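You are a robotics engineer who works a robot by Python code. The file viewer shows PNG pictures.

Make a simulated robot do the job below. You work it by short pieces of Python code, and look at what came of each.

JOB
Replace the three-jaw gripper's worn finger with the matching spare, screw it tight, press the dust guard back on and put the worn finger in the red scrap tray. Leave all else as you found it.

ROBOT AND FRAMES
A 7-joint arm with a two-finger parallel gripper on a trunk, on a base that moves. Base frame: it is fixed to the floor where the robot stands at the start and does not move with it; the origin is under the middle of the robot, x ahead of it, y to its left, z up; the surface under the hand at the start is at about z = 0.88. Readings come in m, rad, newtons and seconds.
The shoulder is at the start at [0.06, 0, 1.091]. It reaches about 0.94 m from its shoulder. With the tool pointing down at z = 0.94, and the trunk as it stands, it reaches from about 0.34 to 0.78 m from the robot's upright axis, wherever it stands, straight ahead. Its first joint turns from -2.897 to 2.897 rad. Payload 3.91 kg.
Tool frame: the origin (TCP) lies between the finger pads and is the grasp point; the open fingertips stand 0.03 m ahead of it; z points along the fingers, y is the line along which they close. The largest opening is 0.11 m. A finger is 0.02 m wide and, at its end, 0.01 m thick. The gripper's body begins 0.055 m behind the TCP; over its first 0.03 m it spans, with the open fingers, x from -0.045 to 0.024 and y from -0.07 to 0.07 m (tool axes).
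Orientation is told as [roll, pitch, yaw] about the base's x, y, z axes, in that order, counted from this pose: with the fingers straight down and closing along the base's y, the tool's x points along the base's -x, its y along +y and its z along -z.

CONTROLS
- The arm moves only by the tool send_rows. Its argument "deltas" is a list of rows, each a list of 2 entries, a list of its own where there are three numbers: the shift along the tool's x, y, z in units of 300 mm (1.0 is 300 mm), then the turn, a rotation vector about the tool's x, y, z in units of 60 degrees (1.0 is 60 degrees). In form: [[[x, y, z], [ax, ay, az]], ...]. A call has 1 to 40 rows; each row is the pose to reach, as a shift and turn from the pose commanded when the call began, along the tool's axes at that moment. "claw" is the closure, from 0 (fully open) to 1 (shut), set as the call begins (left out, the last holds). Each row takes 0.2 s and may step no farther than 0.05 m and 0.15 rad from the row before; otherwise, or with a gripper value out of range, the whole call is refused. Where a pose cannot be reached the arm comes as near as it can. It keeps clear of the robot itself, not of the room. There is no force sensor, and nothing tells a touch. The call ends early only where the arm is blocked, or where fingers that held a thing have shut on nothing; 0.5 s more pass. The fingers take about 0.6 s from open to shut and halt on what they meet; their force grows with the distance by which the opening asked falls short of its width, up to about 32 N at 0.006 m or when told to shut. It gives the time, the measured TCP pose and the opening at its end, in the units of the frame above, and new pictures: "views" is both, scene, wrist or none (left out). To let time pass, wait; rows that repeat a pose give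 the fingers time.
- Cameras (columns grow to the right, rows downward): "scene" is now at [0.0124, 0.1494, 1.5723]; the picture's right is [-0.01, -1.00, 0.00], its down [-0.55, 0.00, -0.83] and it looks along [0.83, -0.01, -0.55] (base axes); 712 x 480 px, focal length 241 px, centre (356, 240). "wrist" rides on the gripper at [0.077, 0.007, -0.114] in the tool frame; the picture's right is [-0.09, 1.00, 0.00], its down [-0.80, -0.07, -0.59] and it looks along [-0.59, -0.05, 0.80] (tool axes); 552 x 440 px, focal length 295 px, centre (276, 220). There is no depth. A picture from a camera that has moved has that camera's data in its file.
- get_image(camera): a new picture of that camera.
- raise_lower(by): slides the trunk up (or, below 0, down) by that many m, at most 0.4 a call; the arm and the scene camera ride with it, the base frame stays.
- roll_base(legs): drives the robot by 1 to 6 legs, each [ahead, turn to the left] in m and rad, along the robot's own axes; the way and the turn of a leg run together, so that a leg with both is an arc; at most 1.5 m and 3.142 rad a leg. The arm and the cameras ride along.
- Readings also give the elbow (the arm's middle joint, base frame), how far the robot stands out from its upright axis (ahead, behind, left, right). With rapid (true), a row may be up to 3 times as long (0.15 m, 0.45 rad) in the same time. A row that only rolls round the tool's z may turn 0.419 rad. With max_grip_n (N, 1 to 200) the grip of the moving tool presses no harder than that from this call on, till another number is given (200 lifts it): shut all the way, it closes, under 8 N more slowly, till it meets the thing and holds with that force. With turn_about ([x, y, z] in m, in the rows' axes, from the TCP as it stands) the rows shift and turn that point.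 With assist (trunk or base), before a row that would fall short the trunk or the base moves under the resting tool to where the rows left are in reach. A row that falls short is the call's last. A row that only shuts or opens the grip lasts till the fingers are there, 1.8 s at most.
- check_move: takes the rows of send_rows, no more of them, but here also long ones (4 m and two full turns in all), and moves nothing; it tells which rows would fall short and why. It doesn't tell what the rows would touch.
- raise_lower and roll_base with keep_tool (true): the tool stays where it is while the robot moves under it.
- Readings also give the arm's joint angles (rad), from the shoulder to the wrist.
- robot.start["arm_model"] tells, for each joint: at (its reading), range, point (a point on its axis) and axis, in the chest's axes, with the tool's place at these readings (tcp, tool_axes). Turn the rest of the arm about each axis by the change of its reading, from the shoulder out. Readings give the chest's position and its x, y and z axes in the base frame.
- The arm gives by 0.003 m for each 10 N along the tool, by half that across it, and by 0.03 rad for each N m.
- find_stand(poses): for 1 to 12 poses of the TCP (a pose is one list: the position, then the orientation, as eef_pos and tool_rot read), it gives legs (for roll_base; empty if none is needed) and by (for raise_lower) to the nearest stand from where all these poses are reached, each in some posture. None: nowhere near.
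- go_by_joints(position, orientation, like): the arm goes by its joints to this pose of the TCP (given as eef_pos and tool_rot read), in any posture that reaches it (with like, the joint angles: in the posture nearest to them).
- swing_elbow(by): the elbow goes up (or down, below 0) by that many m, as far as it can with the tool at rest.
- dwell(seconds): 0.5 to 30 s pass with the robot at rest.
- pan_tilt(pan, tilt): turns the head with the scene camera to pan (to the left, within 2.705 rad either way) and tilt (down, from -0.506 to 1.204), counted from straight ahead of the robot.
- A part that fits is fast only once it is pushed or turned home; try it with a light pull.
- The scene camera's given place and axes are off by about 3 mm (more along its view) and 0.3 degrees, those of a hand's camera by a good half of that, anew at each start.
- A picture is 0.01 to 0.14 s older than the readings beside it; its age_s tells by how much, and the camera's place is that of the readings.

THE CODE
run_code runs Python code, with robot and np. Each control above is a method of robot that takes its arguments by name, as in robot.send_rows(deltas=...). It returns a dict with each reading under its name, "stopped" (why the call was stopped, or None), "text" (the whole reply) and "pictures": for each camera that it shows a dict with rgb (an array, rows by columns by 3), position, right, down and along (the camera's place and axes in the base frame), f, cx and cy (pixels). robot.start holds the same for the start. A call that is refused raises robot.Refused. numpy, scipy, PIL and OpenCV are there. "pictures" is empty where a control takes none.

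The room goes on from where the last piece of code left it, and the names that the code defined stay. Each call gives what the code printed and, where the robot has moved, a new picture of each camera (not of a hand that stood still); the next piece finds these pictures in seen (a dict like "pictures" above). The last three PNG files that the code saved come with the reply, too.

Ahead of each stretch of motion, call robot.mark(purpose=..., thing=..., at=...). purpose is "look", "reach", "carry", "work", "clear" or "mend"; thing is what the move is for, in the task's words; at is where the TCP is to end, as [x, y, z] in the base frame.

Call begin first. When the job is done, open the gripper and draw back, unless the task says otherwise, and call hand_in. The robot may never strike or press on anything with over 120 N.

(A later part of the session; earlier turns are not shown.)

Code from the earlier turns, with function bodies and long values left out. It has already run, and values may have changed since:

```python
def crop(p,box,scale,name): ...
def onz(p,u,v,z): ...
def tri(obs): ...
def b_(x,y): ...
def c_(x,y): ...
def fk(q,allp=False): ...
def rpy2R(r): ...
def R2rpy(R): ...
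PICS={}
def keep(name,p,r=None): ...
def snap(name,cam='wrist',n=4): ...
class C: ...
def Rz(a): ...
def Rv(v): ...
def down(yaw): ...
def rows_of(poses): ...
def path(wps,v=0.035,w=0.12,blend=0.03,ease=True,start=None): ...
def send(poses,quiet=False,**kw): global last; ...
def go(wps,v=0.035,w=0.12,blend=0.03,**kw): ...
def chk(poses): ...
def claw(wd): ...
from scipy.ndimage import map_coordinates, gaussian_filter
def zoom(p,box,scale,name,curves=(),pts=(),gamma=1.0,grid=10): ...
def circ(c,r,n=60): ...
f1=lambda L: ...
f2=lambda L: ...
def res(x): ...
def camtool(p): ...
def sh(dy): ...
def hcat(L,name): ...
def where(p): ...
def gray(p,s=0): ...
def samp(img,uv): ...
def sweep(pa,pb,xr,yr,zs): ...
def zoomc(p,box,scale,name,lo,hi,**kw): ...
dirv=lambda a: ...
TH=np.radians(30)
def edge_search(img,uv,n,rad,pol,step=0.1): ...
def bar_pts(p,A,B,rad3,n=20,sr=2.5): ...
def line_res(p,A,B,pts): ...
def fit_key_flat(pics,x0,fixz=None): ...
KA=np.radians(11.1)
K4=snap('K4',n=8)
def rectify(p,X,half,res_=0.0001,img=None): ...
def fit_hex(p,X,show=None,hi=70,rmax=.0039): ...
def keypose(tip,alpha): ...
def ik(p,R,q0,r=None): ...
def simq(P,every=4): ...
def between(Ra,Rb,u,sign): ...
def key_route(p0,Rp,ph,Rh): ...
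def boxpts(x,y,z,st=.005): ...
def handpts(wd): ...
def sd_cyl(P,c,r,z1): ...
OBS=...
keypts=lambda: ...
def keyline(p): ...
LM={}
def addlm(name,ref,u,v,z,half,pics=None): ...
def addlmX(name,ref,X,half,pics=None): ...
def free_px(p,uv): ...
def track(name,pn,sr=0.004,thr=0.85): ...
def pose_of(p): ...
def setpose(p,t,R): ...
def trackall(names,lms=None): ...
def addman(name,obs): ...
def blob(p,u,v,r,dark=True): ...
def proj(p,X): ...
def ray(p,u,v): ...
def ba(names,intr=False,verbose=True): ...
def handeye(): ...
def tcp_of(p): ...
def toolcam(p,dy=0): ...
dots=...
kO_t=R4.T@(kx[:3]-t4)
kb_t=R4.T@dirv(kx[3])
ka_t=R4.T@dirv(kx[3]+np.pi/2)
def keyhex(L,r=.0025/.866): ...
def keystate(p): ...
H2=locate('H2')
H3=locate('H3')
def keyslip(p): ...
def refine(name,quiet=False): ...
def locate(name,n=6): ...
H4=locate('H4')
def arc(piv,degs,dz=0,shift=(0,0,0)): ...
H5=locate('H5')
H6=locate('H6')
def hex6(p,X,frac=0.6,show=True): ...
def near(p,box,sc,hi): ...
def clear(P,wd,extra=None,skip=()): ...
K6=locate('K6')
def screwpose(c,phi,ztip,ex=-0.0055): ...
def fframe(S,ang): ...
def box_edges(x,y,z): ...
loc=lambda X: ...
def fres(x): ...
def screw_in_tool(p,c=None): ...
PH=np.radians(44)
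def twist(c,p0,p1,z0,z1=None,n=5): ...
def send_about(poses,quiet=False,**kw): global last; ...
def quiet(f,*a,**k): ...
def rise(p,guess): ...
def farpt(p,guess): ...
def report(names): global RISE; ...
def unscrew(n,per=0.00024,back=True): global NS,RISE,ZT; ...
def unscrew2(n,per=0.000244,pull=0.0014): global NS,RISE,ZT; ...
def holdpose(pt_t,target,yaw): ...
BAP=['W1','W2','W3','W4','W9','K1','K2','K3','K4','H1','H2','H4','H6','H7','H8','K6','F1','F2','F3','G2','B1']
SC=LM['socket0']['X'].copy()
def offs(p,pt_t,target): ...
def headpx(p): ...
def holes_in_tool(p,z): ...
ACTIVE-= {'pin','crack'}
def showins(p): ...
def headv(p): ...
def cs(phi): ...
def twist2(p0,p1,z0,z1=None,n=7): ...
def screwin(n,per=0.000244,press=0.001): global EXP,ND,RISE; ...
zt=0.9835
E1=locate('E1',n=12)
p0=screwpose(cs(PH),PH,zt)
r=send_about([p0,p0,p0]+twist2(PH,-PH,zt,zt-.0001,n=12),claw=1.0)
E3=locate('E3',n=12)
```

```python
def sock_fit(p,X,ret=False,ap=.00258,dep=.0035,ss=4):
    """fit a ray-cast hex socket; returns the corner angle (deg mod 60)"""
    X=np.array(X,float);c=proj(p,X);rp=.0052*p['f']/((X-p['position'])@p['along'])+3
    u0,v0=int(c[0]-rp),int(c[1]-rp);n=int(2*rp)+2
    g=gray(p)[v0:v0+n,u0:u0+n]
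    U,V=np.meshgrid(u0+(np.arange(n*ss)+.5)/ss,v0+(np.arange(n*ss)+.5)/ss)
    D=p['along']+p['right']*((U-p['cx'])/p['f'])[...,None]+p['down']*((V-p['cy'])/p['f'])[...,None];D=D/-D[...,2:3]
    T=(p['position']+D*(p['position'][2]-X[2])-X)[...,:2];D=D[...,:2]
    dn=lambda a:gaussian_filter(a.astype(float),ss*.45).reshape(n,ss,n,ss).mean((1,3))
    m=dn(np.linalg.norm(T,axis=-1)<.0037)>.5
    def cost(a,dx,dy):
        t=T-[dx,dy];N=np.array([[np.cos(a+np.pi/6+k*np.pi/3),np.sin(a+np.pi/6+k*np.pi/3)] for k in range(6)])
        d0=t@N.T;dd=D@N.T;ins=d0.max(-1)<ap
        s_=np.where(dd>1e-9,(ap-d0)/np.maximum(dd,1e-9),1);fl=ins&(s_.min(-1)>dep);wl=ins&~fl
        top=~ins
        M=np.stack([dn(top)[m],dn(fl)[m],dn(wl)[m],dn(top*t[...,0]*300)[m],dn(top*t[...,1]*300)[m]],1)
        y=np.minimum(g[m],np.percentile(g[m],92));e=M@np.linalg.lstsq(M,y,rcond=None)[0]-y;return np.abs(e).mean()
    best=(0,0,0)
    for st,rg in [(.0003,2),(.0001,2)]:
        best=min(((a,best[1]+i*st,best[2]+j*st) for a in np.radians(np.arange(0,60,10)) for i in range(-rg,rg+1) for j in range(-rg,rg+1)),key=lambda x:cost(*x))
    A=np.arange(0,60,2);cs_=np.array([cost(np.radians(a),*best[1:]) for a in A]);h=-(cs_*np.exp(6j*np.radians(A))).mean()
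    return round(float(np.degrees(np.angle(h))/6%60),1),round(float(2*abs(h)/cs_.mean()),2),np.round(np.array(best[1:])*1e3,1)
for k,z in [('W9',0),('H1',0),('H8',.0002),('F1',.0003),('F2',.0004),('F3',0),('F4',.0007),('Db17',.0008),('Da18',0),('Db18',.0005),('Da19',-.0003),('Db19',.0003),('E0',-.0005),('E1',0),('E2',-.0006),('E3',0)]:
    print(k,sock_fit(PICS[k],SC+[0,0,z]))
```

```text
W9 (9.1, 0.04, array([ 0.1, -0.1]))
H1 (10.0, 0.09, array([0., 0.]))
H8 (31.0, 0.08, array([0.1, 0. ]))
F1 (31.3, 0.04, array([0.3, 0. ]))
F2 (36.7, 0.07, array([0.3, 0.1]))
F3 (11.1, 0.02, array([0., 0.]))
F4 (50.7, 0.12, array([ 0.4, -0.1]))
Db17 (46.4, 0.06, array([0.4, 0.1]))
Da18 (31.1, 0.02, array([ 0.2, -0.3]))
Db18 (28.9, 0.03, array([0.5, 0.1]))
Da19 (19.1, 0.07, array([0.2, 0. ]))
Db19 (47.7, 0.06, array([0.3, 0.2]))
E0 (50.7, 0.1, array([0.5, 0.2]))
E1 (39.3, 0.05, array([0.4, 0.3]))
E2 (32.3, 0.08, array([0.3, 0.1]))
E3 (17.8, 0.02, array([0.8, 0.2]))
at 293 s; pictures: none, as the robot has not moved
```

```python
print('dot',tri(dots));kz=tri(dots)[0][2]-.0025
kx=fit_key_flat([K6],[0.4788,0.2115,kz,np.radians(11.6)],fixz=kz)
KO2=kx[:3].copy();KA2=kx[3]
Rpick2=Rv(-dirv(KA2+np.pi/2)*TH)@down(KA2+np.pi/2)
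G=KO2+0.055*dirv(KA2+np.pi/2)
t4,R4=tcp_of(K4);print('old grip depth',R4.T@(G-t4))
KG=np.array([0,0,.0222])
Tg=G-Rpick2@KG
robot.mark(purpose='clear',thing='screw',at=list(C.p+[0.01,-.015,.02]))
r=send([(C.p,C.R)],claw=claw(0.0145))
E4=locate('E4',n=12);print(sock_fit(E4,SC))
OBS.pop('orange',None)
P=path([(C.p+[0.002,-.003,.012],None),(C.p+[0.01,-.05,.03],None),(Tg-Rpick2[:,2]*.07,Rpick2),(Tg-Rpick2[:,2]*.013,Rpick2)],v=0.025,w=.1,blend=.025)
clear(P[1:],.0145);simq(P,3)
robot.mark(purpose='reach',thing='hex key',at=list(Tg))
assert r['gripper_width']>0.013
r=send(P)
K7=locate('K7',n=8);kx=fit_key_flat([K7],[*KO2,KA2],fixz=kz);G=kx[:3]+0.055*dirv(kx[3]+np.pi/2);d=offs(K7,KG,G)
hcat([zoom(K7,(180,30,340,220),4,None,gamma=0.7),near(E4,(262,170,296,204),18,80)],'a.png')
```

```text
dot (array([0.4704, 0.2548, 0.9047]), [array([ 0.14, -0.43]), array([-0.25, -0.1 ]), array([-0.22, -0.12]), array([-0.41,  0.05])])
[0.4795 0.2117 0.9022 0.2037] 11.673960584320538 [np.float64(-0.0), np.float64(0.0)] [(np.float64(5.01), np.float64(5.41))]
old grip depth [-0.0016  0.0004  0.0234]
t 293.5 pos [0.5201, 0.4785, 1.0143] err mm [-0.2 -1.3  2.6] rot [0.003, -0.002, 1.513] rerr [ 0.002  0.003 -0.005] w 0.0147 q [0.195, 0.689, 0.433, 1.475, -0.307, 1.047, -0.822] chest z 1.0907
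E4 adj [ 0.9 -0.4  0.1 -0.1 -1.4 -1.1] {'g_nr': 0.05, 'g_fr': 0.09, 'cardBL': 0.04, 'cardBR': 0.07}
tcp by cam [0.5212 0.4777 1.0126] minus cmd mm [ 0.89 -2.14  0.88] rot err [ 0.0019  0.0024 -0.0047]
(4.3, 0.05, array([-0.1,  0.1]))
{'body': (16.9, 0), 'uprights': (24.6, 0), 'green': (93.9, 13), 'guard': (176.9, 0), 'bush': (104.7, 13), 'plate': (9.1, 13), 'card': (159.4, 0)}
0 [ 0.2   0.68  0.43  1.47 -0.31  1.06 -0.83] elbow [0.26 0.28 1.37] wrist [0.52 0.48 1.23] 
3 [ 0.33  0.57  0.44  1.61 -0.3   0.98 -0.94] elbow [0.24 0.25 1.39] wrist [0.51 0.41 1.24] 
6 [ 0.44  0.4   0.43  1.96 -0.37  0.62 -1.02] elbow [0.19 0.22 1.43] wrist [0.44 0.35 1.22] 
9 [ 0.54  0.28  0.38  2.26 -0.47  0.24 -1.09] elbow [0.15 0.21 1.45] wrist [0.37 0.28 1.18] 
12 [ 0.35  0.3   0.03  2.42 -0.59 -0.11 -1.11] elbow [0.15 0.22 1.44] wrist [0.33 0.24 1.14] 
14 [ 0.24  0.41 -0.08  2.37 -0.53 -0.19 -1.15] elbow [0.19 0.24 1.42] wrist [0.35 0.24 1.11] 
t 297.0 pos [0.4514, 0.2606, 0.9326] err mm [ 0.3 -1.5 -0.1] rot [-0.523, -0.003, 1.772] rerr [ 0.003  0.001 -0.003] w 0.0146 q [0.248, 0.414, -0.075, 2.37, -0.534, -0.188, -1.143] chest z 1.0911
K7 adj [ 0.9  1.2  0.3 -0.7  0.6  1. ] {'l50a': 0.04, 'l38a': 0.04, 'l38b': 0.02, 'gh1': 0.04, 'cardBR': 0.06}
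tcp by cam [0.453  0.2603 0.9324] minus cmd mm [ 1.85 -1.8  -0.26] rot err [ 0.0005 -0.0014  0.0001]
[0.4796 0.212  0.9022 0.2037] 11.669763464054856 [np.float64(-0.0), np.float64(0.0)] [(np.float64(5.0), np.float64(5.42))]
to go mm [  4.57   3.33 -11.02] in tool [-2.34  1.07 12.12]
at 297 s; pictures: scene, wrist, a.png
```

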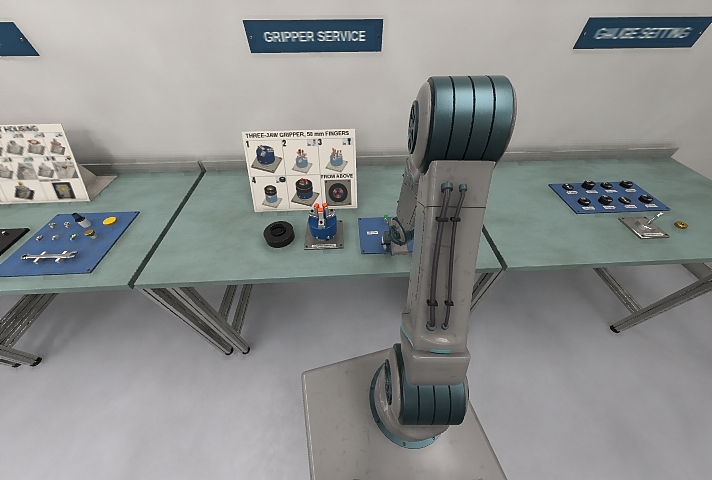

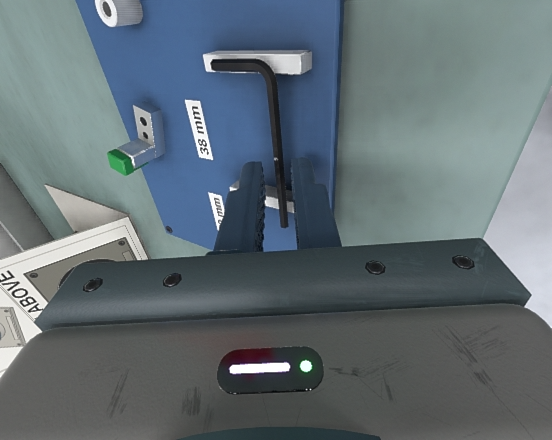

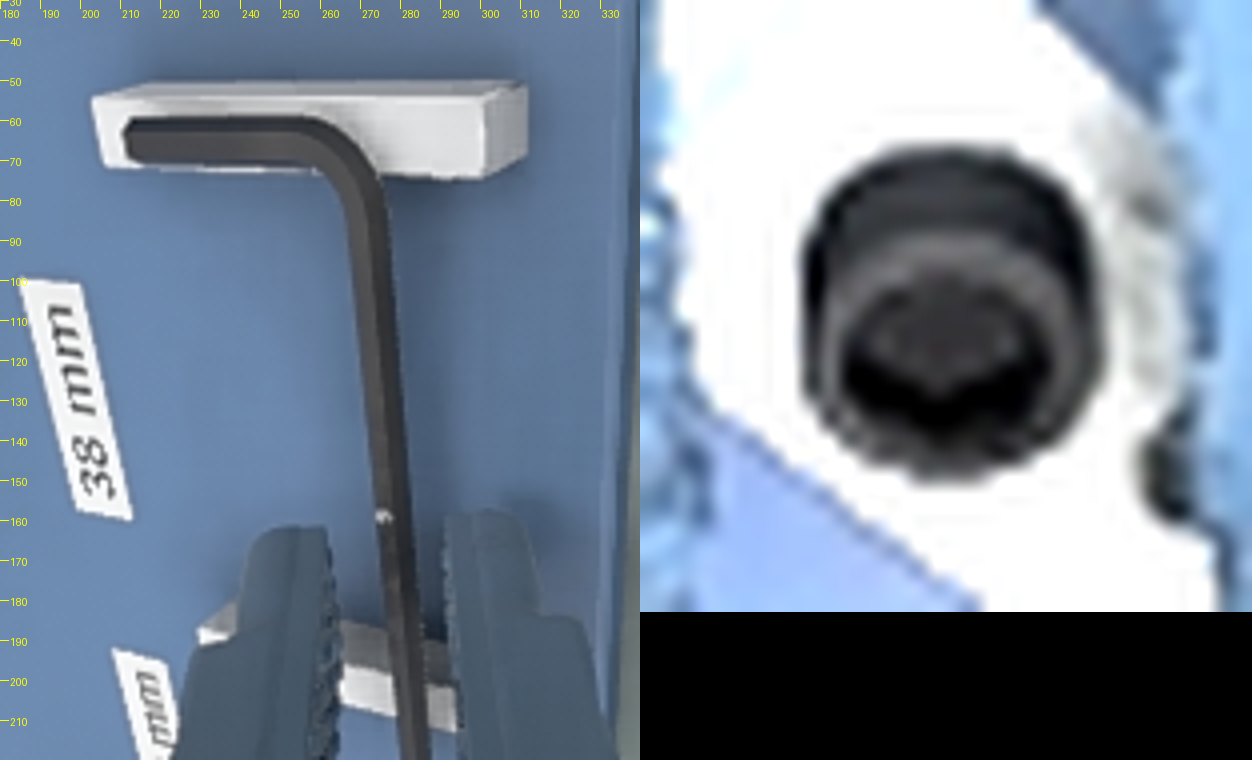

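```python
r=go([(C.p+d-Rpick2[:,2]*.0007,None)],v=0.006)
K8=locate('K8',n=8);d=offs(K8,KG,G)
r=send([(C.p,C.R)],claw=1.0)
K9=locate('K9',n=10)
kx=fit_key_flat([K9],kx,fixz=kz);kx=fit_key_flat([K9],kx,fixz=kz)
t4,R4=tcp_of(K9)
print('old',kO_t,kb_t,ka_t)
kO_t=R4.T@(kx[:3]-t4);kb_t=R4.T@dirv(kx[3]);ka_t=R4.T@dirv(kx[3]+np.pi/2);ktip_t=kO_t+kb_t*.033
print(kO_t,kb_t,ka_t)
# the first grip in today's calibration, and where its tip was when seated
kxo=fit_key_flat([K4],[0.4797,0.2108,kz,KA],fixz=kz);to,Ro=tcp_of(K4);tipo=Ro.T@(kxo[:3]+.033*dirv(kxo[3])-to)
for k in ['H2','H3','H4','H5','H6','H7']:
    p=PICS[k] if k in BAP else None
    if p is None: continue
    t,R=tcp_of(p);print(k,((t+R@tipo-SC)*1e3).round(2),'cmd tip',((p['cmd'][0]+p['cmd'][1]@tipo-SC)*1e3).round(2) if 'cmd' in p else '')
hcat([zoom(K8,(190,40,330,220),4.8,None,gamma=0.7),zoom(K9,(190,40,330,220),4.8,None,gamma=0.7)],'a.png')
```

```text
t 297.9 pos [0.4552, 0.2647, 0.9231] err mm [-0.2 -0.6  0.8] rot [-0.523, -0.005, 1.772] rerr [ 0.005  0.002 -0.003] w 0.0146 q [0.215, 0.447, -0.103, 2.36, -0.51, -0.209, -1.154] chest z 1.0911
K8 adj [ 0.3  0.4 -0.7 -0.4 -0.4  1.5] {'l50a': 0.05, 'l38a': 0.04, 'l38b': 0.02, 'gh1': 0.1, 'cardBR': 0.02}
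tcp by cam [0.4565 0.2635 0.923 ] minus cmd mm [ 1.1  -1.78  0.68] rot err [ 0.0017 -0.0004 -0.0005]
to go mm [ 1.11  0.04 -1.53] in tool [ 0.19 -0.18  1.87]
t 298.5 pos [0.4552, 0.2648, 0.923] err mm [-0.2 -0.5  0.7] rot [-0.523, -0.005, 1.772] rerr [ 0.005  0.002 -0.003] w 0.004 q [0.215, 0.447, -0.103, 2.36, -0.51, -0.211, -1.154] chest z 1.0911
K9 adj [ 0.3  0.5 -0.8 -0.3 -0.3  1.2] {'l50a': 0.03, 'l50b': 0.03, 'l38a': 0.03, 'l38b': 0.02, 'gh1': 0.07, 'cardBR': 0.02}
tcp by cam [0.4564 0.2637 0.9228] minus cmd mm [ 1.09 -1.63  0.54] rot err [ 0.0021 -0.0004 -0.0007]
[0.4791 0.212  0.9022 0.2022] 11.582451963451014 [np.float64(-0.0), np.float64(-0.0)] [(np.float64(5.0), np.float64(5.42))]
[0.4791 0.212  0.9022 0.2021] 11.582169885885202 [np.float64(-0.0), np.float64(-0.0)] [(np.float64(5.0), np.float64(5.42))]
old [0.0548 0.0003 0.022 ] [ 0.0029 -0.8657  0.5005] [-1.     -0.0037 -0.0005]
[0.0553 0.0001 0.0237] [ 0.0009 -0.8656  0.5007] [-1.      0.0002  0.0022]
[0.4795 0.2108 0.9022 0.1948] 11.160671836755759 [np.float64(-0.0), np.float64(0.0)] [(np.float64(5.0), np.float64(5.55))]
H2 [-0.59  0.29  1.28] cmd tip 
H4 [ 0.63  0.26 -3.56] cmd tip [ 0.41 -1.62 -3.45]
H6 [-0.23 -0.68 -3.19] cmd tip [-0.02 -1.02 -3.95]
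H7 [-0.12 -0.42 -2.37] cmd tip [-1.35 -0.76 -4.35]
at 299 s; pictures: scene, wrist, a.png
```

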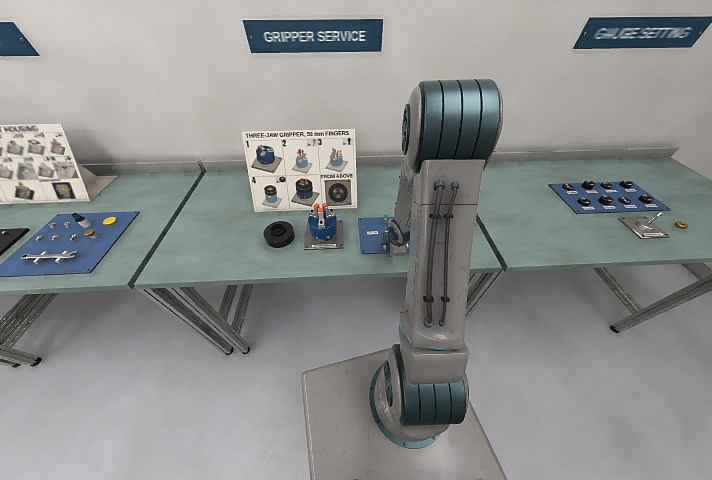

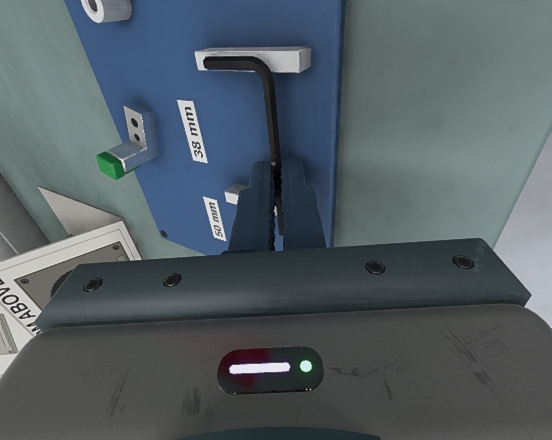

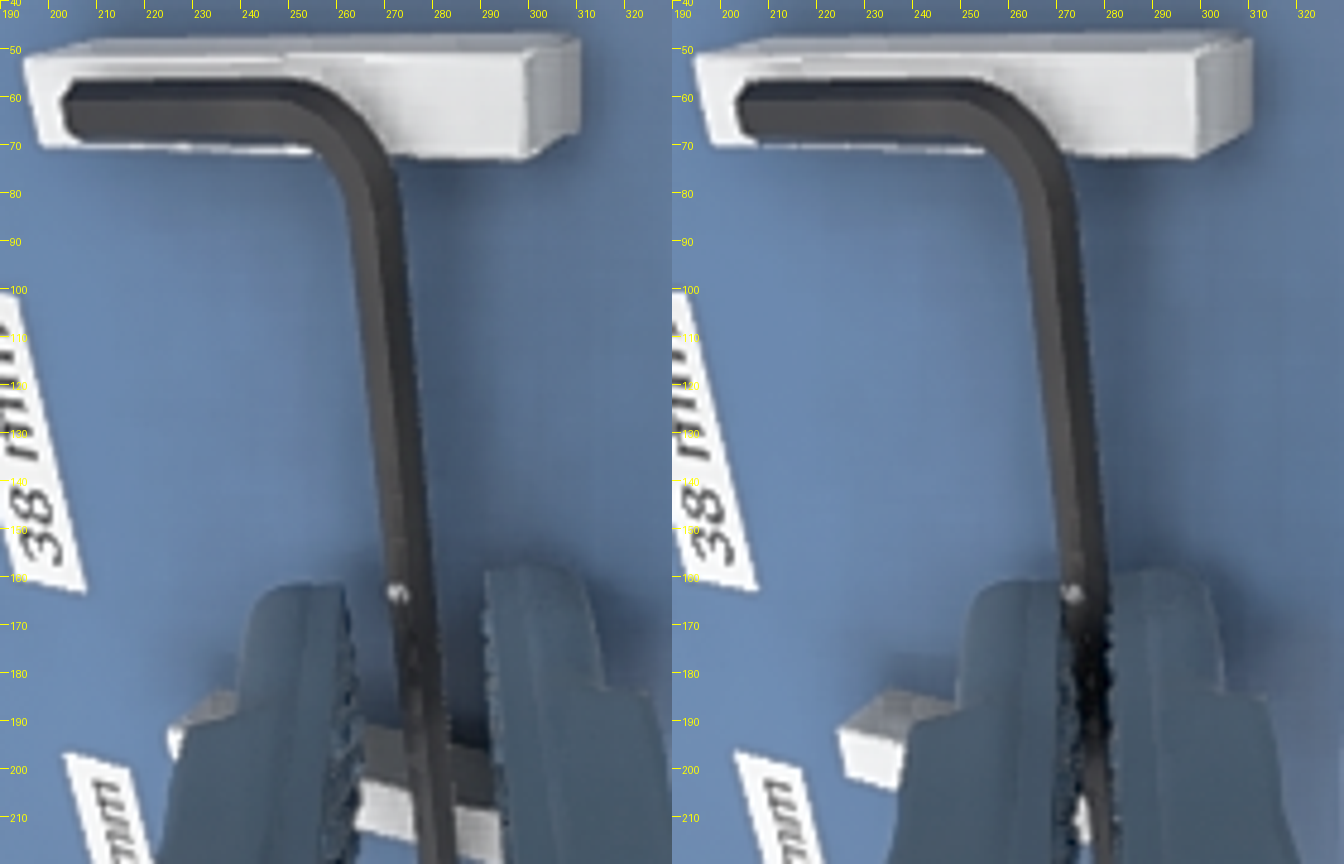

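```python
AL=np.radians(-5)
ph,Rh=keypose(SC+[0,-.001,.012],AL)
P=path([(C.p+[0,0,.04],C.R),([0.49,0.32,1.03],between(C.R,Rh,(.35,.3),1)),(ph+[0.0,-0.04,.022],between(C.R,Rh,(.9,.9),1)),(ph,Rh)],v=0.022,w=0.14,blend=0.03)
print(len(P));clear(P[1:],.005,keypts());simq(P,3);chk(P)
```

```text
20
{'body': (15.6, 18), 'uprights': (15.8, 18), 'green': (68.9, 7), 'guard': (163.9, 18), 'bush': (71.4, 0), 'plate': (33.0, 0), 'card': (119.3, 18)}
0 [ 0.23  0.42 -0.08  2.36 -0.53 -0.18 -1.14] elbow [0.19 0.24 1.42] wrist [0.35 0.24 1.11] 
3 [ 0.9   0.39  0.67  2.27 -0.64  0.1  -0.92] elbow [0.17 0.15 1.43] wrist [0.38 0.24 1.16] 
6 [ 1.21  0.53  1.07  2.15 -0.37  0.27 -0.88] elbow [0.17 0.08 1.41] wrist [0.41 0.24 1.19] 
9 [ 1.17  0.66  1.11  1.99 -0.17  0.44 -0.71] elbow [0.2  0.07 1.38] wrist [0.46 0.24 1.21] 
12 [ 1.09  0.76  1.08  1.83  0.01  0.57 -0.51] elbow [0.24 0.06 1.35] wrist [0.5  0.24 1.2 ] 
15 [ 1.03  0.86  1.07  1.7   0.19  0.63 -0.3 ] elbow [0.27 0.06 1.33] wrist [0.54 0.25 1.19] 
18 [ 0.94  0.97  1.05  1.63  0.34  0.63 -0.11] elbow [0.3  0.07 1.29] wrist [0.56 0.27 1.16] 
19 [ 0.92  0.99  1.05  1.62  0.36  0.62 -0.08] elbow [0.31 0.08 1.28] wrist [0.56 0.28 1.15] 
every row is in reach
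at 299 s; pictures: scene, wrist
```

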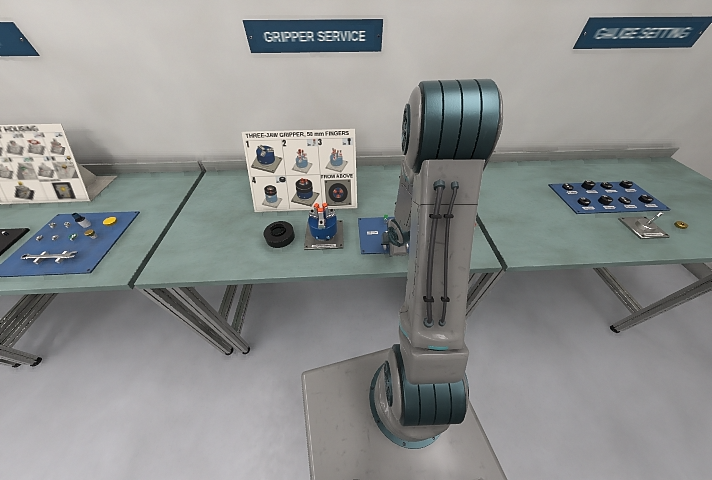

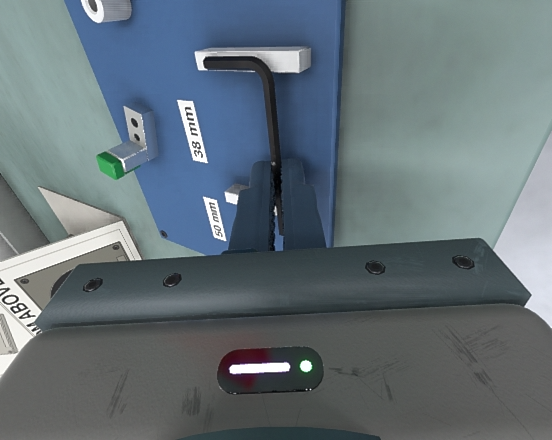

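```python
robot.mark(purpose='carry',thing='hex key',at=list(keypose(SC-[0,0,.003],AL)[0]))
r=send(P)
ACTIVE.add('pin')
J1=locate('J1',n=14);tip=keystate(J1);keyslip(J1);hex6(J1,SC);print(sock_fit(J1,SC))
x,I=fit_hex(J1,SC,hi=90)
c=proj(J1,SC).astype(int)
hcat([near(J1,(c[0]-14,c[1]-15,c[0]+12,c[1]+15),22,90),I],'a.png')
zoom(J1,(130,0,330,180),6,'b.png',gamma=0.7,curves=[circ(SC,.005),keyline(J1)],pts=[LM['footA']['X'],LM['footB']['X'],LM['pin']['X']])
```

```text
t 302.9 pos [0.5746, 0.4586, 1.0459] err mm [0.2 0.3 0.4] rot [1.047, -0.002, -0.084] rerr [ 0.001 -0.001  0.005] w 0.004 q [0.888, 0.949, 0.979, 1.62, 0.473, 0.646, -0.161] chest z 1.092
J1 adj [ 0.5  0.4 -0.1  1.6  1.2 -0.1] {'g_fr': 0.14, 'pin': 0.08, 'cardBL': 0.14}
tcp by cam [0.574  0.4586 1.0448] minus cmd mm [-0.37  0.25 -0.61] rot err [0.002  0.0001 0.004 ]
tip-socket mm [-0.47 -0.87 11.45] alpha -4.77 b [-0.     0.002 -1.   ]
key in hand px: long -0.15 short -0.08
centre [0.5215 0.484  0.9886] r 0.00268 corner deg 11.674669918301253 amp mm 0.10767538396943455
(14.0, 0.04, array([ 0.4, -0.7]))
hex centre [0.5215 0.4842 0.9886] corner deg 13.45271123418939 AF 5.191722388640086
at 303 s; pictures: scene, wrist, a.png, b.png
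```

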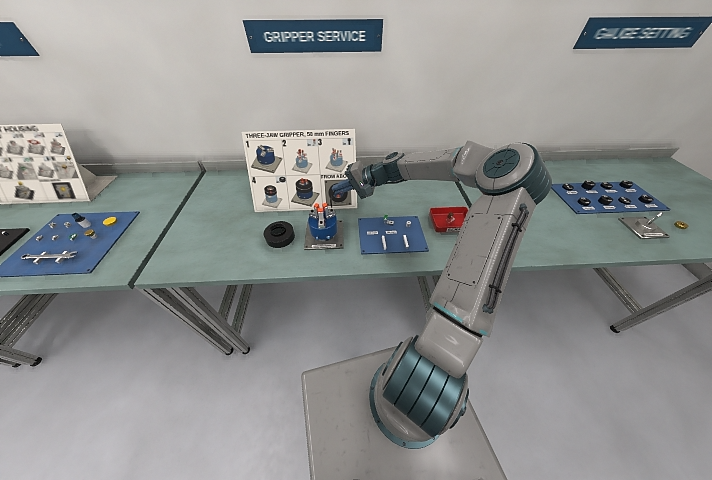

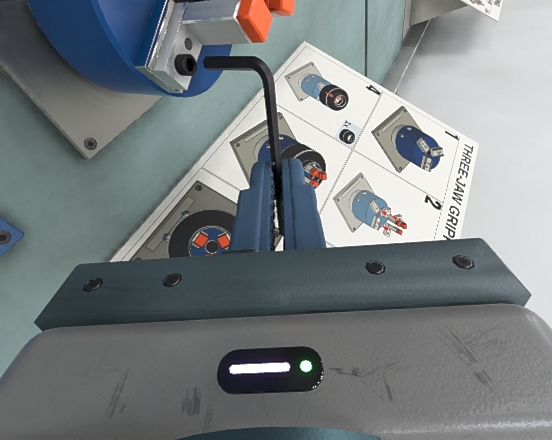

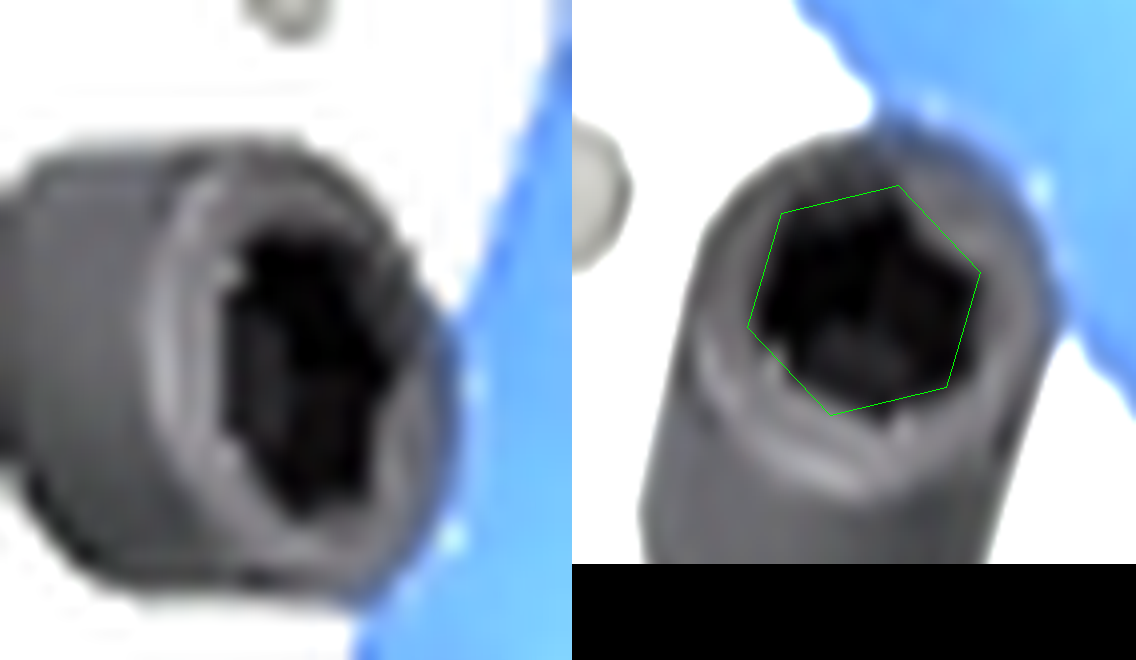

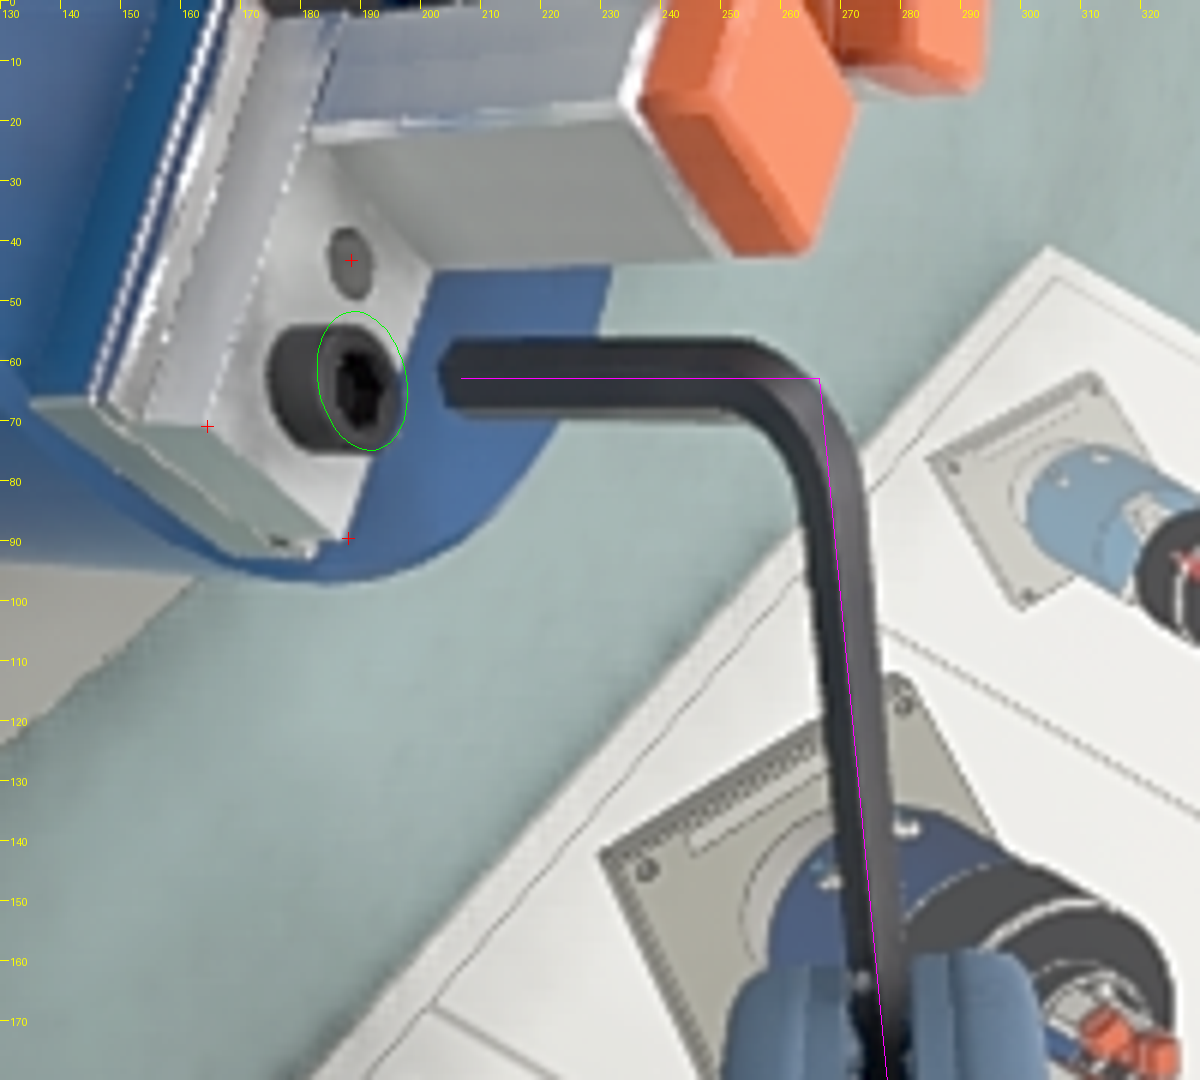

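```python
SC0=SC.copy();SC=np.array([0.5215,0.4842,0.9885])
AL=np.radians(12)
off=(C.p+C.R@ktip_t)-tip;print(off)
p1,R1=keypose(SC+[0,0,.002]+off+[-.0005,0,0],AL)
P=[keypose((C.p+C.R@ktip_t)*(1-u)+(p1+R1@ktip_t)*u,np.radians(-5+17*u)) for u in (.12,.38,.66,.9,1)]
r=send(P)
J2=locate('J2',n=10);tip=keystate(J2)
def showkey(p,name='a.png'):
    t,R=tcp_of(p)
    hcat([zoom(p,(175,35,235,95),11,None,gamma=.6,grid=5,curves=c,pts=q) for c,q in (([],[]),([circ(SC,.005),keyhex(.033)@R.T+t],[LM['footA']['X'],LM['footB']['X'],LM['pin']['X']]))],name)
showkey(J2)
```

```text
[ 0.0005 -0.0001  0.0006]
t 304.3 pos [0.5795, 0.4747, 1.0359] err mm [-0.3 -0.7  0. ] rot [1.045, -0.003, 0.209] rerr [-0.001 -0.002  0.002] w 0.004 q [0.749, 1.054, 0.922, 1.354, 0.34, 0.99, -0.188] chest z 1.092
J2 adj [-1.   0.2 -0.3 -0.2  1.  -1.7] {'g_fr': 0.07, 'cardBL': 0.09}
tcp by cam [0.5788 0.4747 1.0362] minus cmd mm [-0.99 -0.7   0.35] rot err [ 0.0005 -0.0027 -0.0016]
tip-socket mm [-0.88 -0.72  2.75] alpha 11.91 b [ 0.003  0.    -1.   ]
at 304 s; pictures: scene, wrist, a.png
```

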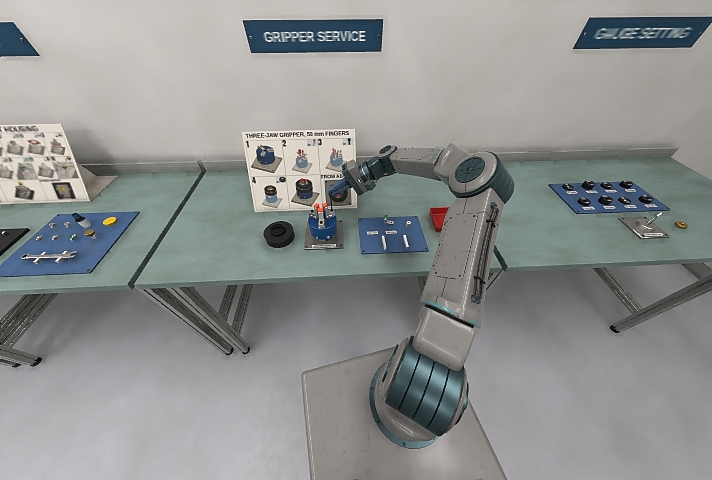

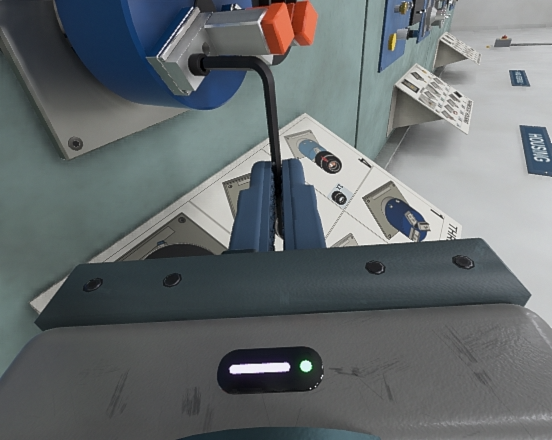

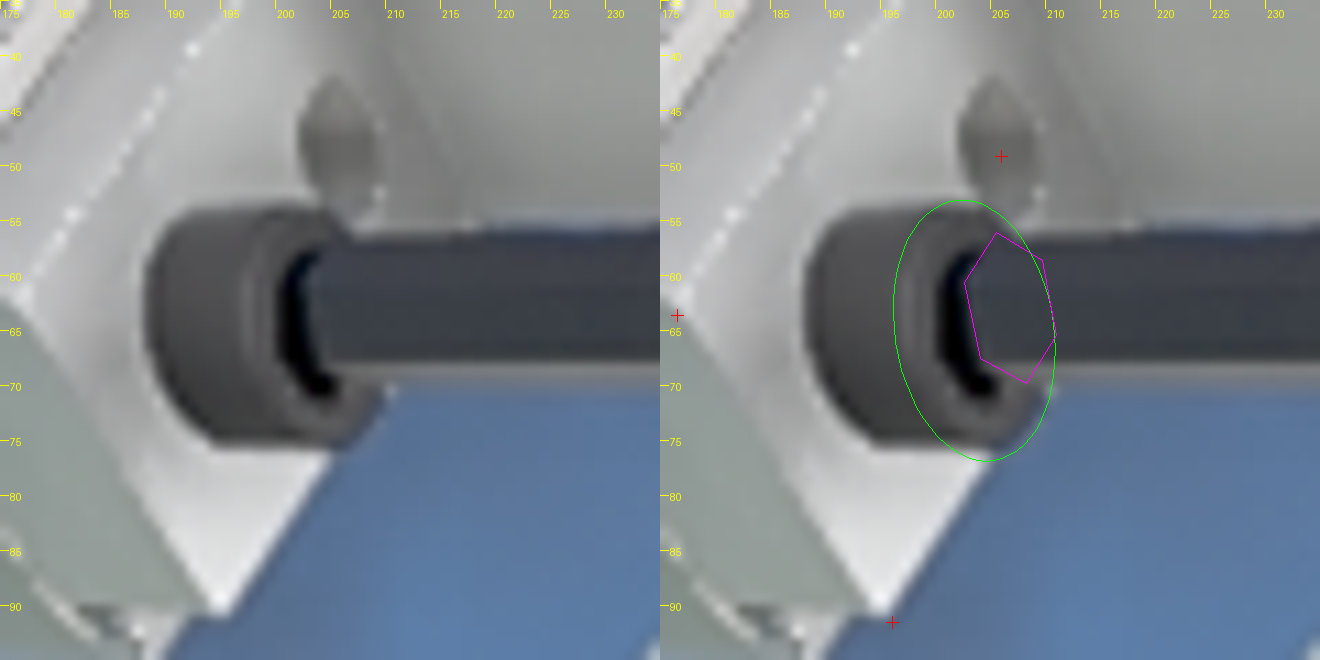

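```python
def headpos(p):
    """pixel row of the head's middle and column of its left outline"""
    g=gray(p,0.4);c=proj(p,SC-[0,0,.0035])
    e1,_=edge_search(g,np.array([[c[0]-1,c[1]-11],[c[0],c[1]-11]]),np.tile([0,-1.],(2,1)),3.5,1);e2,_=edge_search(g,np.array([[c[0],c[1]+11],[c[0]+1,c[1]+11]]),np.tile([0,1.],(2,1)),3.5,1)
    v=(e1[:,1].mean()+e2[:,1].mean())/2
    e3,_=edge_search(g,np.array([[c[0]-10,v-2],[c[0]-10,v-1]]),np.tile([-1.,0],(2,1)),3.5,1)
    kt=proj(toolcam(p),ktip_t)
    print('head v %.2f (key %.2f) left %.2f (key tip %.2f) width %.2f'%(v,kt[1],e3[:,0].mean(),kt[0],e2[:,1].mean()-e1[:,1].mean()))
for p in (H2,H3,H4,H5,H6,J2): headpos(p)
dd=np.array([.0007,.0005,0])
r=send([(C.p+dd+[0,0,-z],C.R) for z in (.0008,.002,.003,.004)])
J3=locate('J3',n=8);tip=keystate(J3);headpos(J3);keyslip(J3);showkey(J3)
```

```text
head v 66.19 (key 63.12) left 190.06 (key tip 206.97) width 22.34
head v 63.93 (key 63.12) left 192.02 (key tip 206.97) width 22.68
head v 64.64 (key 63.12) left 196.02 (key tip 206.97) width 22.94
head v 65.03 (key 63.12) left 196.99 (key tip 206.97) width 23.13
head v 65.36 (key 63.12) left 197.28 (key tip 206.97) width 22.95
head v 64.79 (key 63.12) left 188.03 (key tip 206.97) width 22.28
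t 305.4 pos [0.5813, 0.4746, 1.033] err mm [ 0.8 -1.3  1.1] rot [1.049, 0.0, 0.208] rerr [0.002 0.001 0.001] w 0.004 q [0.745, 1.063, 0.918, 1.347, 0.34, 0.993, -0.19] chest z 1.0921
J3 adj [-0.1 -0.2 -0.8 -0.6  0.6 -1.2] {'g_fr': 0.03, 'cardBL': 0.06}
tcp by cam [0.58   0.4751 1.0332] minus cmd mm [-0.44 -0.77  1.29] rot err [0.0003 0.0009 0.0012]
tip-socket mm [ 0.19 -0.46 -0.1 ] alpha 12.07 b [-0.001  0.    -1.   ]
head v 62.57 (key 63.12) left 192.07 (key tip 206.97) width 22.62
key in hand px: long -0.46 short 1.36
at 305 s; pictures: scene, wrist, a.png
```

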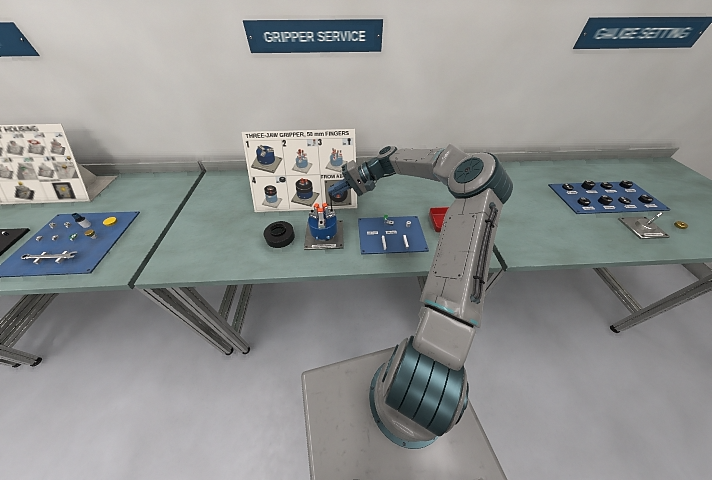

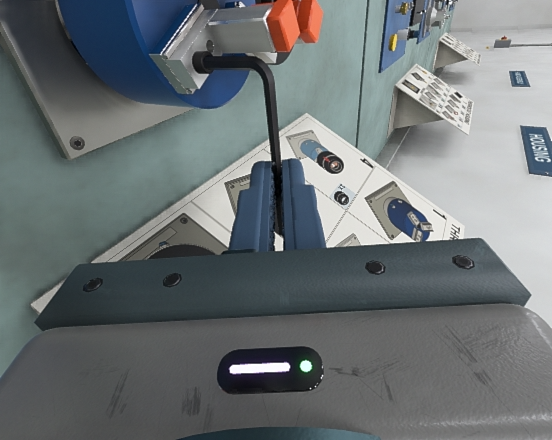

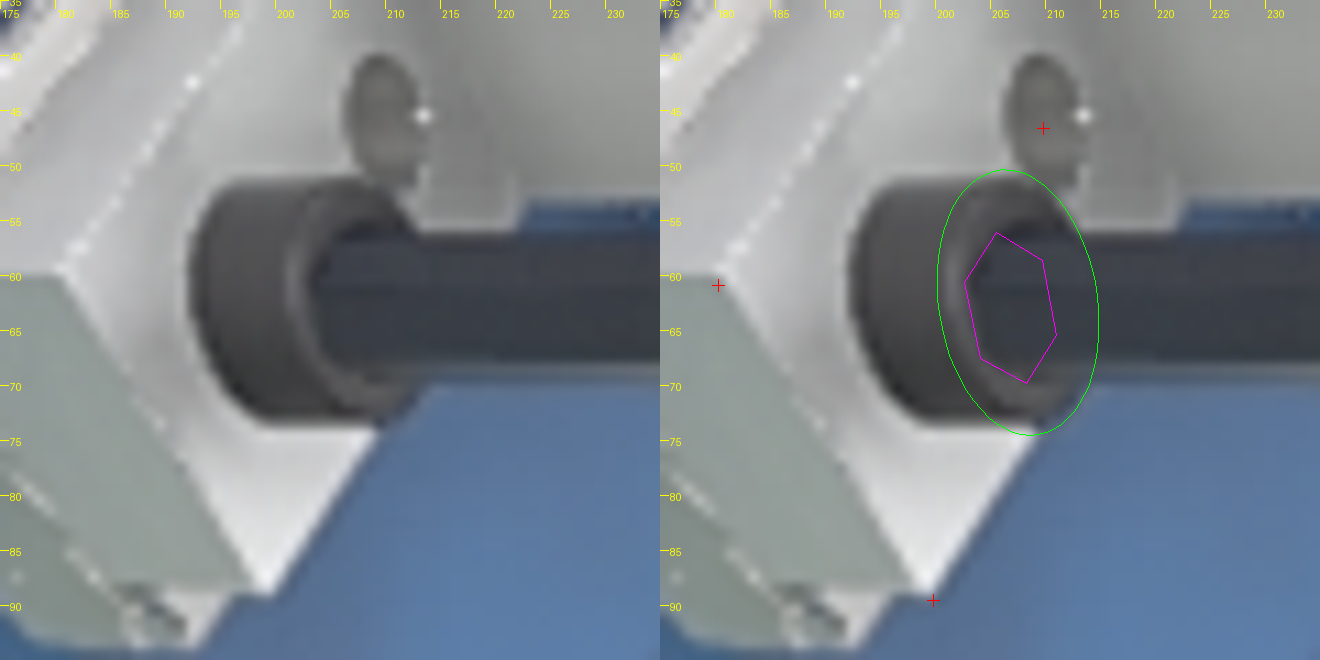

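```python
dd=-dirv(AL)*.0002+dirv(AL+np.pi/2)*.0006
r=send([(C.p+dd+[0,0,-z],C.R) for z in (.0002,.0009,.0017)])
J4=locate('J4',n=8);tip=keystate(J4);headpos(J4);showkey(J4)
```

```text
t 306.3 pos [0.5802, 0.4764, 1.0321] err mm [ 0.1 -0.   1.9] rot [1.052, 0.006, 0.205] rerr [ 0.004  0.008 -0.002] w 0.0042 q [0.744, 1.065, 0.918, 1.347, 0.342, 0.991, -0.188] chest z 1.092
J4 adj [ 0.7  0.4  0.   0.2 -0.4  0.4] {'g_fr': 0.03, 'cardBL': 0.03}
tcp by cam [0.5796 0.4753 1.0325] minus cmd mm [-0.51 -1.14  2.32] rot err [ 0.0047  0.0066 -0.001 ]
tip-socket mm [-0.44  0.05 -0.39] alpha 11.94 b [-0.007  0.005 -1.   ]
head v 64.45 (key 63.12) left 192.01 (key tip 206.97) width 22.77
at 306 s; pictures: scene, wrist, a.png
```

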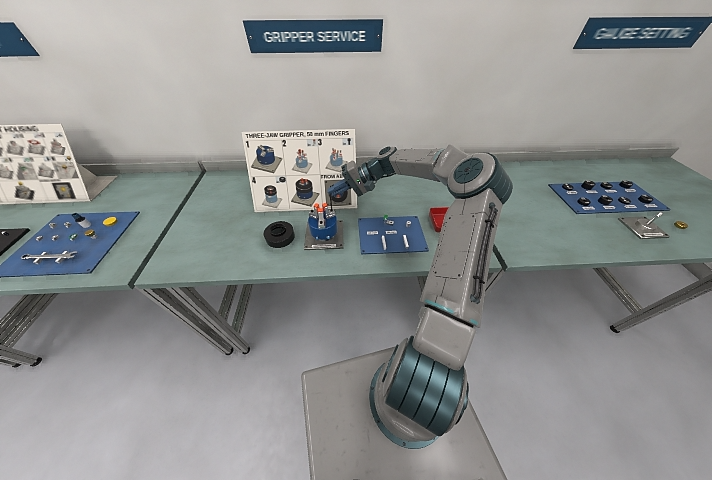

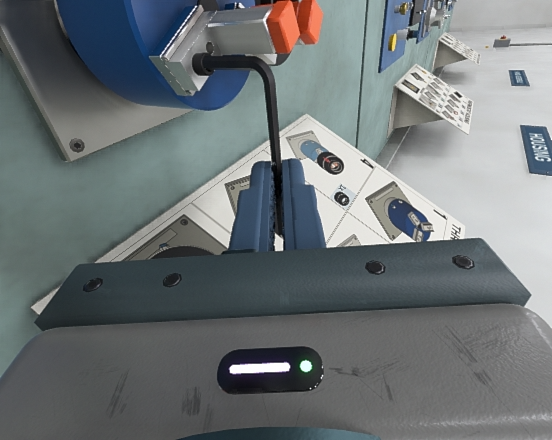

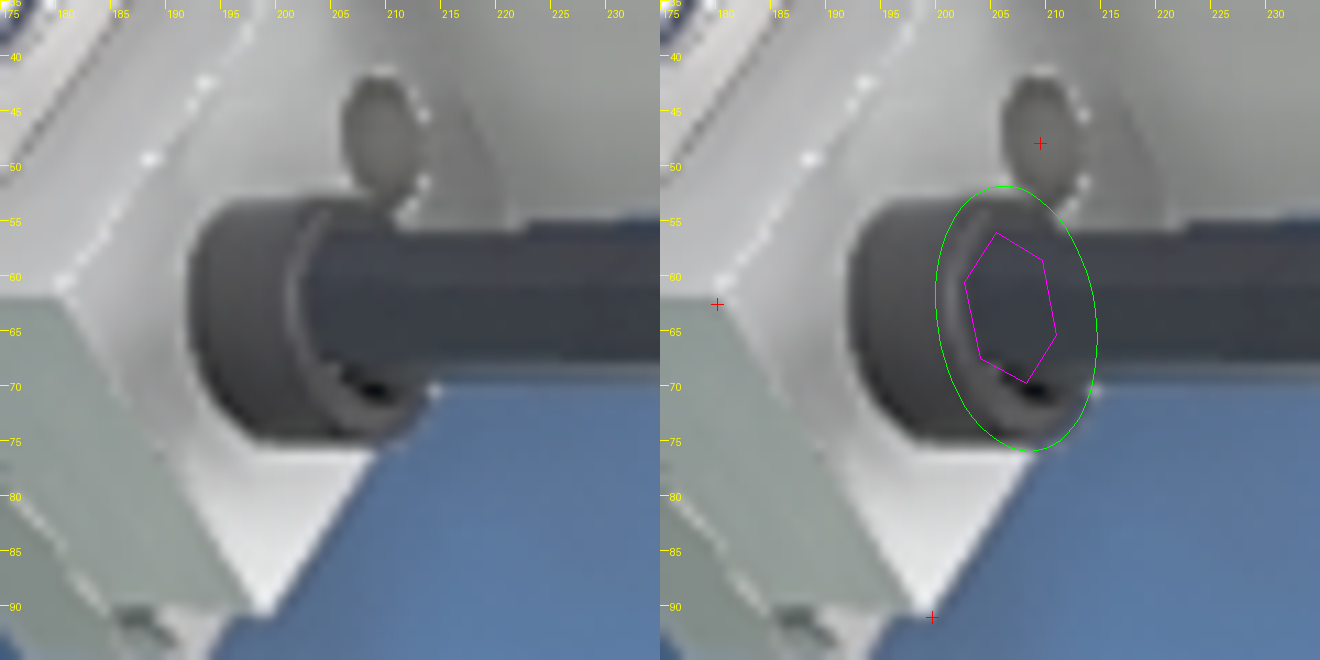

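```python
dd=dirv(AL)*.0001+dirv(AL+np.pi/2)*.0005
r=send([(C.p+dd*f_+[0,0,z],Rz(np.radians(1.5*f_))@C.R) for f_,z in ()] or [keypose(C.p+C.R@ktip_t+dd*f_+[0,0,z],AL+np.radians(2*f_)) for f_,z in ((.3,.0018),(1,.0022),(1,.0015),(1,.0006),(1,0))])
AL+=np.radians(2)
J5=locate('J5',n=8);tip=keystate(J5);headpos(J5);showkey(J5)
```

```text
t 307.4 pos [0.5796, 0.4768, 1.0328] err mm [-0.8 -2.2  2.6] rot [1.05, 0.008, 0.237] rerr [ 0.001  0.01  -0.005] w 0.0042 q [0.724, 1.075, 0.911, 1.314, 0.328, 1.033, -0.187] chest z 1.0921
J5 adj [ 0.5  0.8 -0.4  0.1  0.1 -0.1] {'g_fr': 0.02, 'cardBL': 0.03}
tcp by cam [0.5801 0.4777 1.0322] minus cmd mm [-0.31 -1.26  1.99] rot err [-0.0007  0.01   -0.0047]
tip-socket mm [-0.38  0.41 -0.57] alpha 13.73 b [-0.01  -0.001 -1.   ]
head v 64.24 (key 63.12) left 191.90 (key tip 206.97) width 22.58
at 307 s; pictures: scene, wrist, a.png
```

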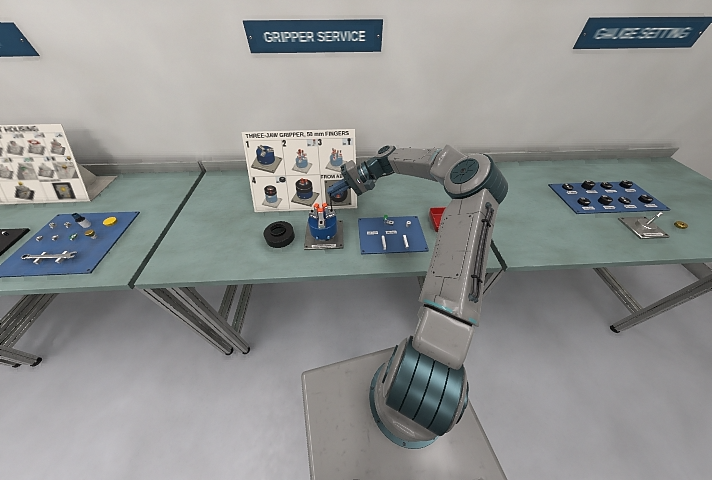

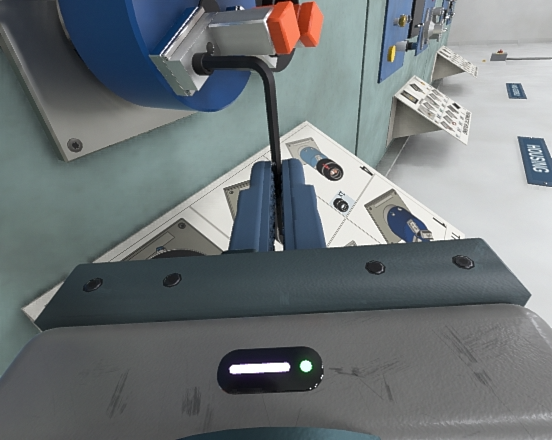

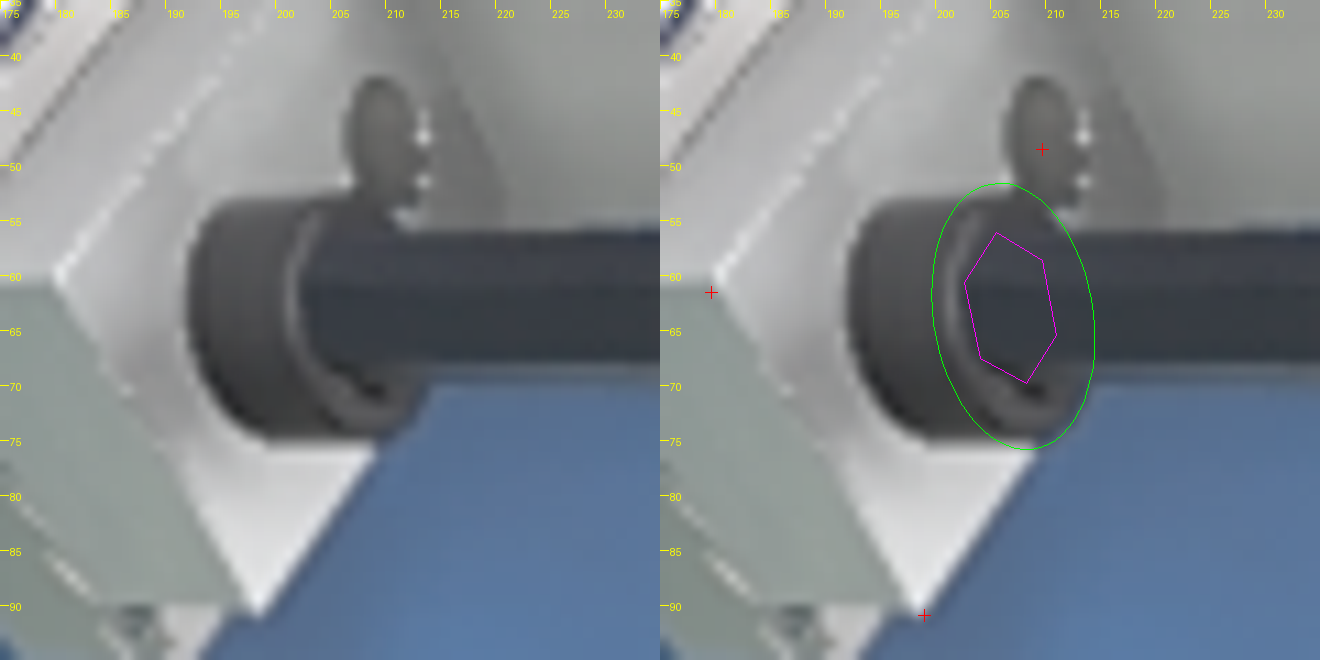

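```python
dd=dirv(AL)*.0002+dirv(AL+np.pi/2)*.0006
r=send([(C.p+dd*f_+[0,0,z],C.R) for f_,z in ((.3,.002),(1,.0034),(1,.0034),(1,.0026),(1,.0018),(1,.001))])
J6=locate('J6',n=8);tip=keystate(J6);headpos(J6);showkey(J6)
```

```text
t 308.9 pos [0.5805, 0.4799, 1.0321] err mm [0.  0.3 0.9] rot [1.049, 0.004, 0.237] rerr [ 0.001  0.005 -0.005] w 0.0041 q [0.724, 1.075, 0.911, 1.316, 0.328, 1.026, -0.19] chest z 1.092
J6 adj [-0.1  0.6 -0.5 -0.1  0.3  0.1] {'g_fr': 0.01, 'cardBL': 0.02}
tcp by cam [0.5797 0.4791 1.0318] minus cmd mm [-0.79 -0.47  0.6 ] rot err [ 0.0001  0.0022 -0.0046]
tip-socket mm [-0.46  1.86 -1.42] alpha 13.74 b [-0.002  0.    -1.   ]
head v 63.45 (key 63.12) left 190.31 (key tip 206.97) width 22.85
at 309 s; pictures: scene, wrist, a.png
```

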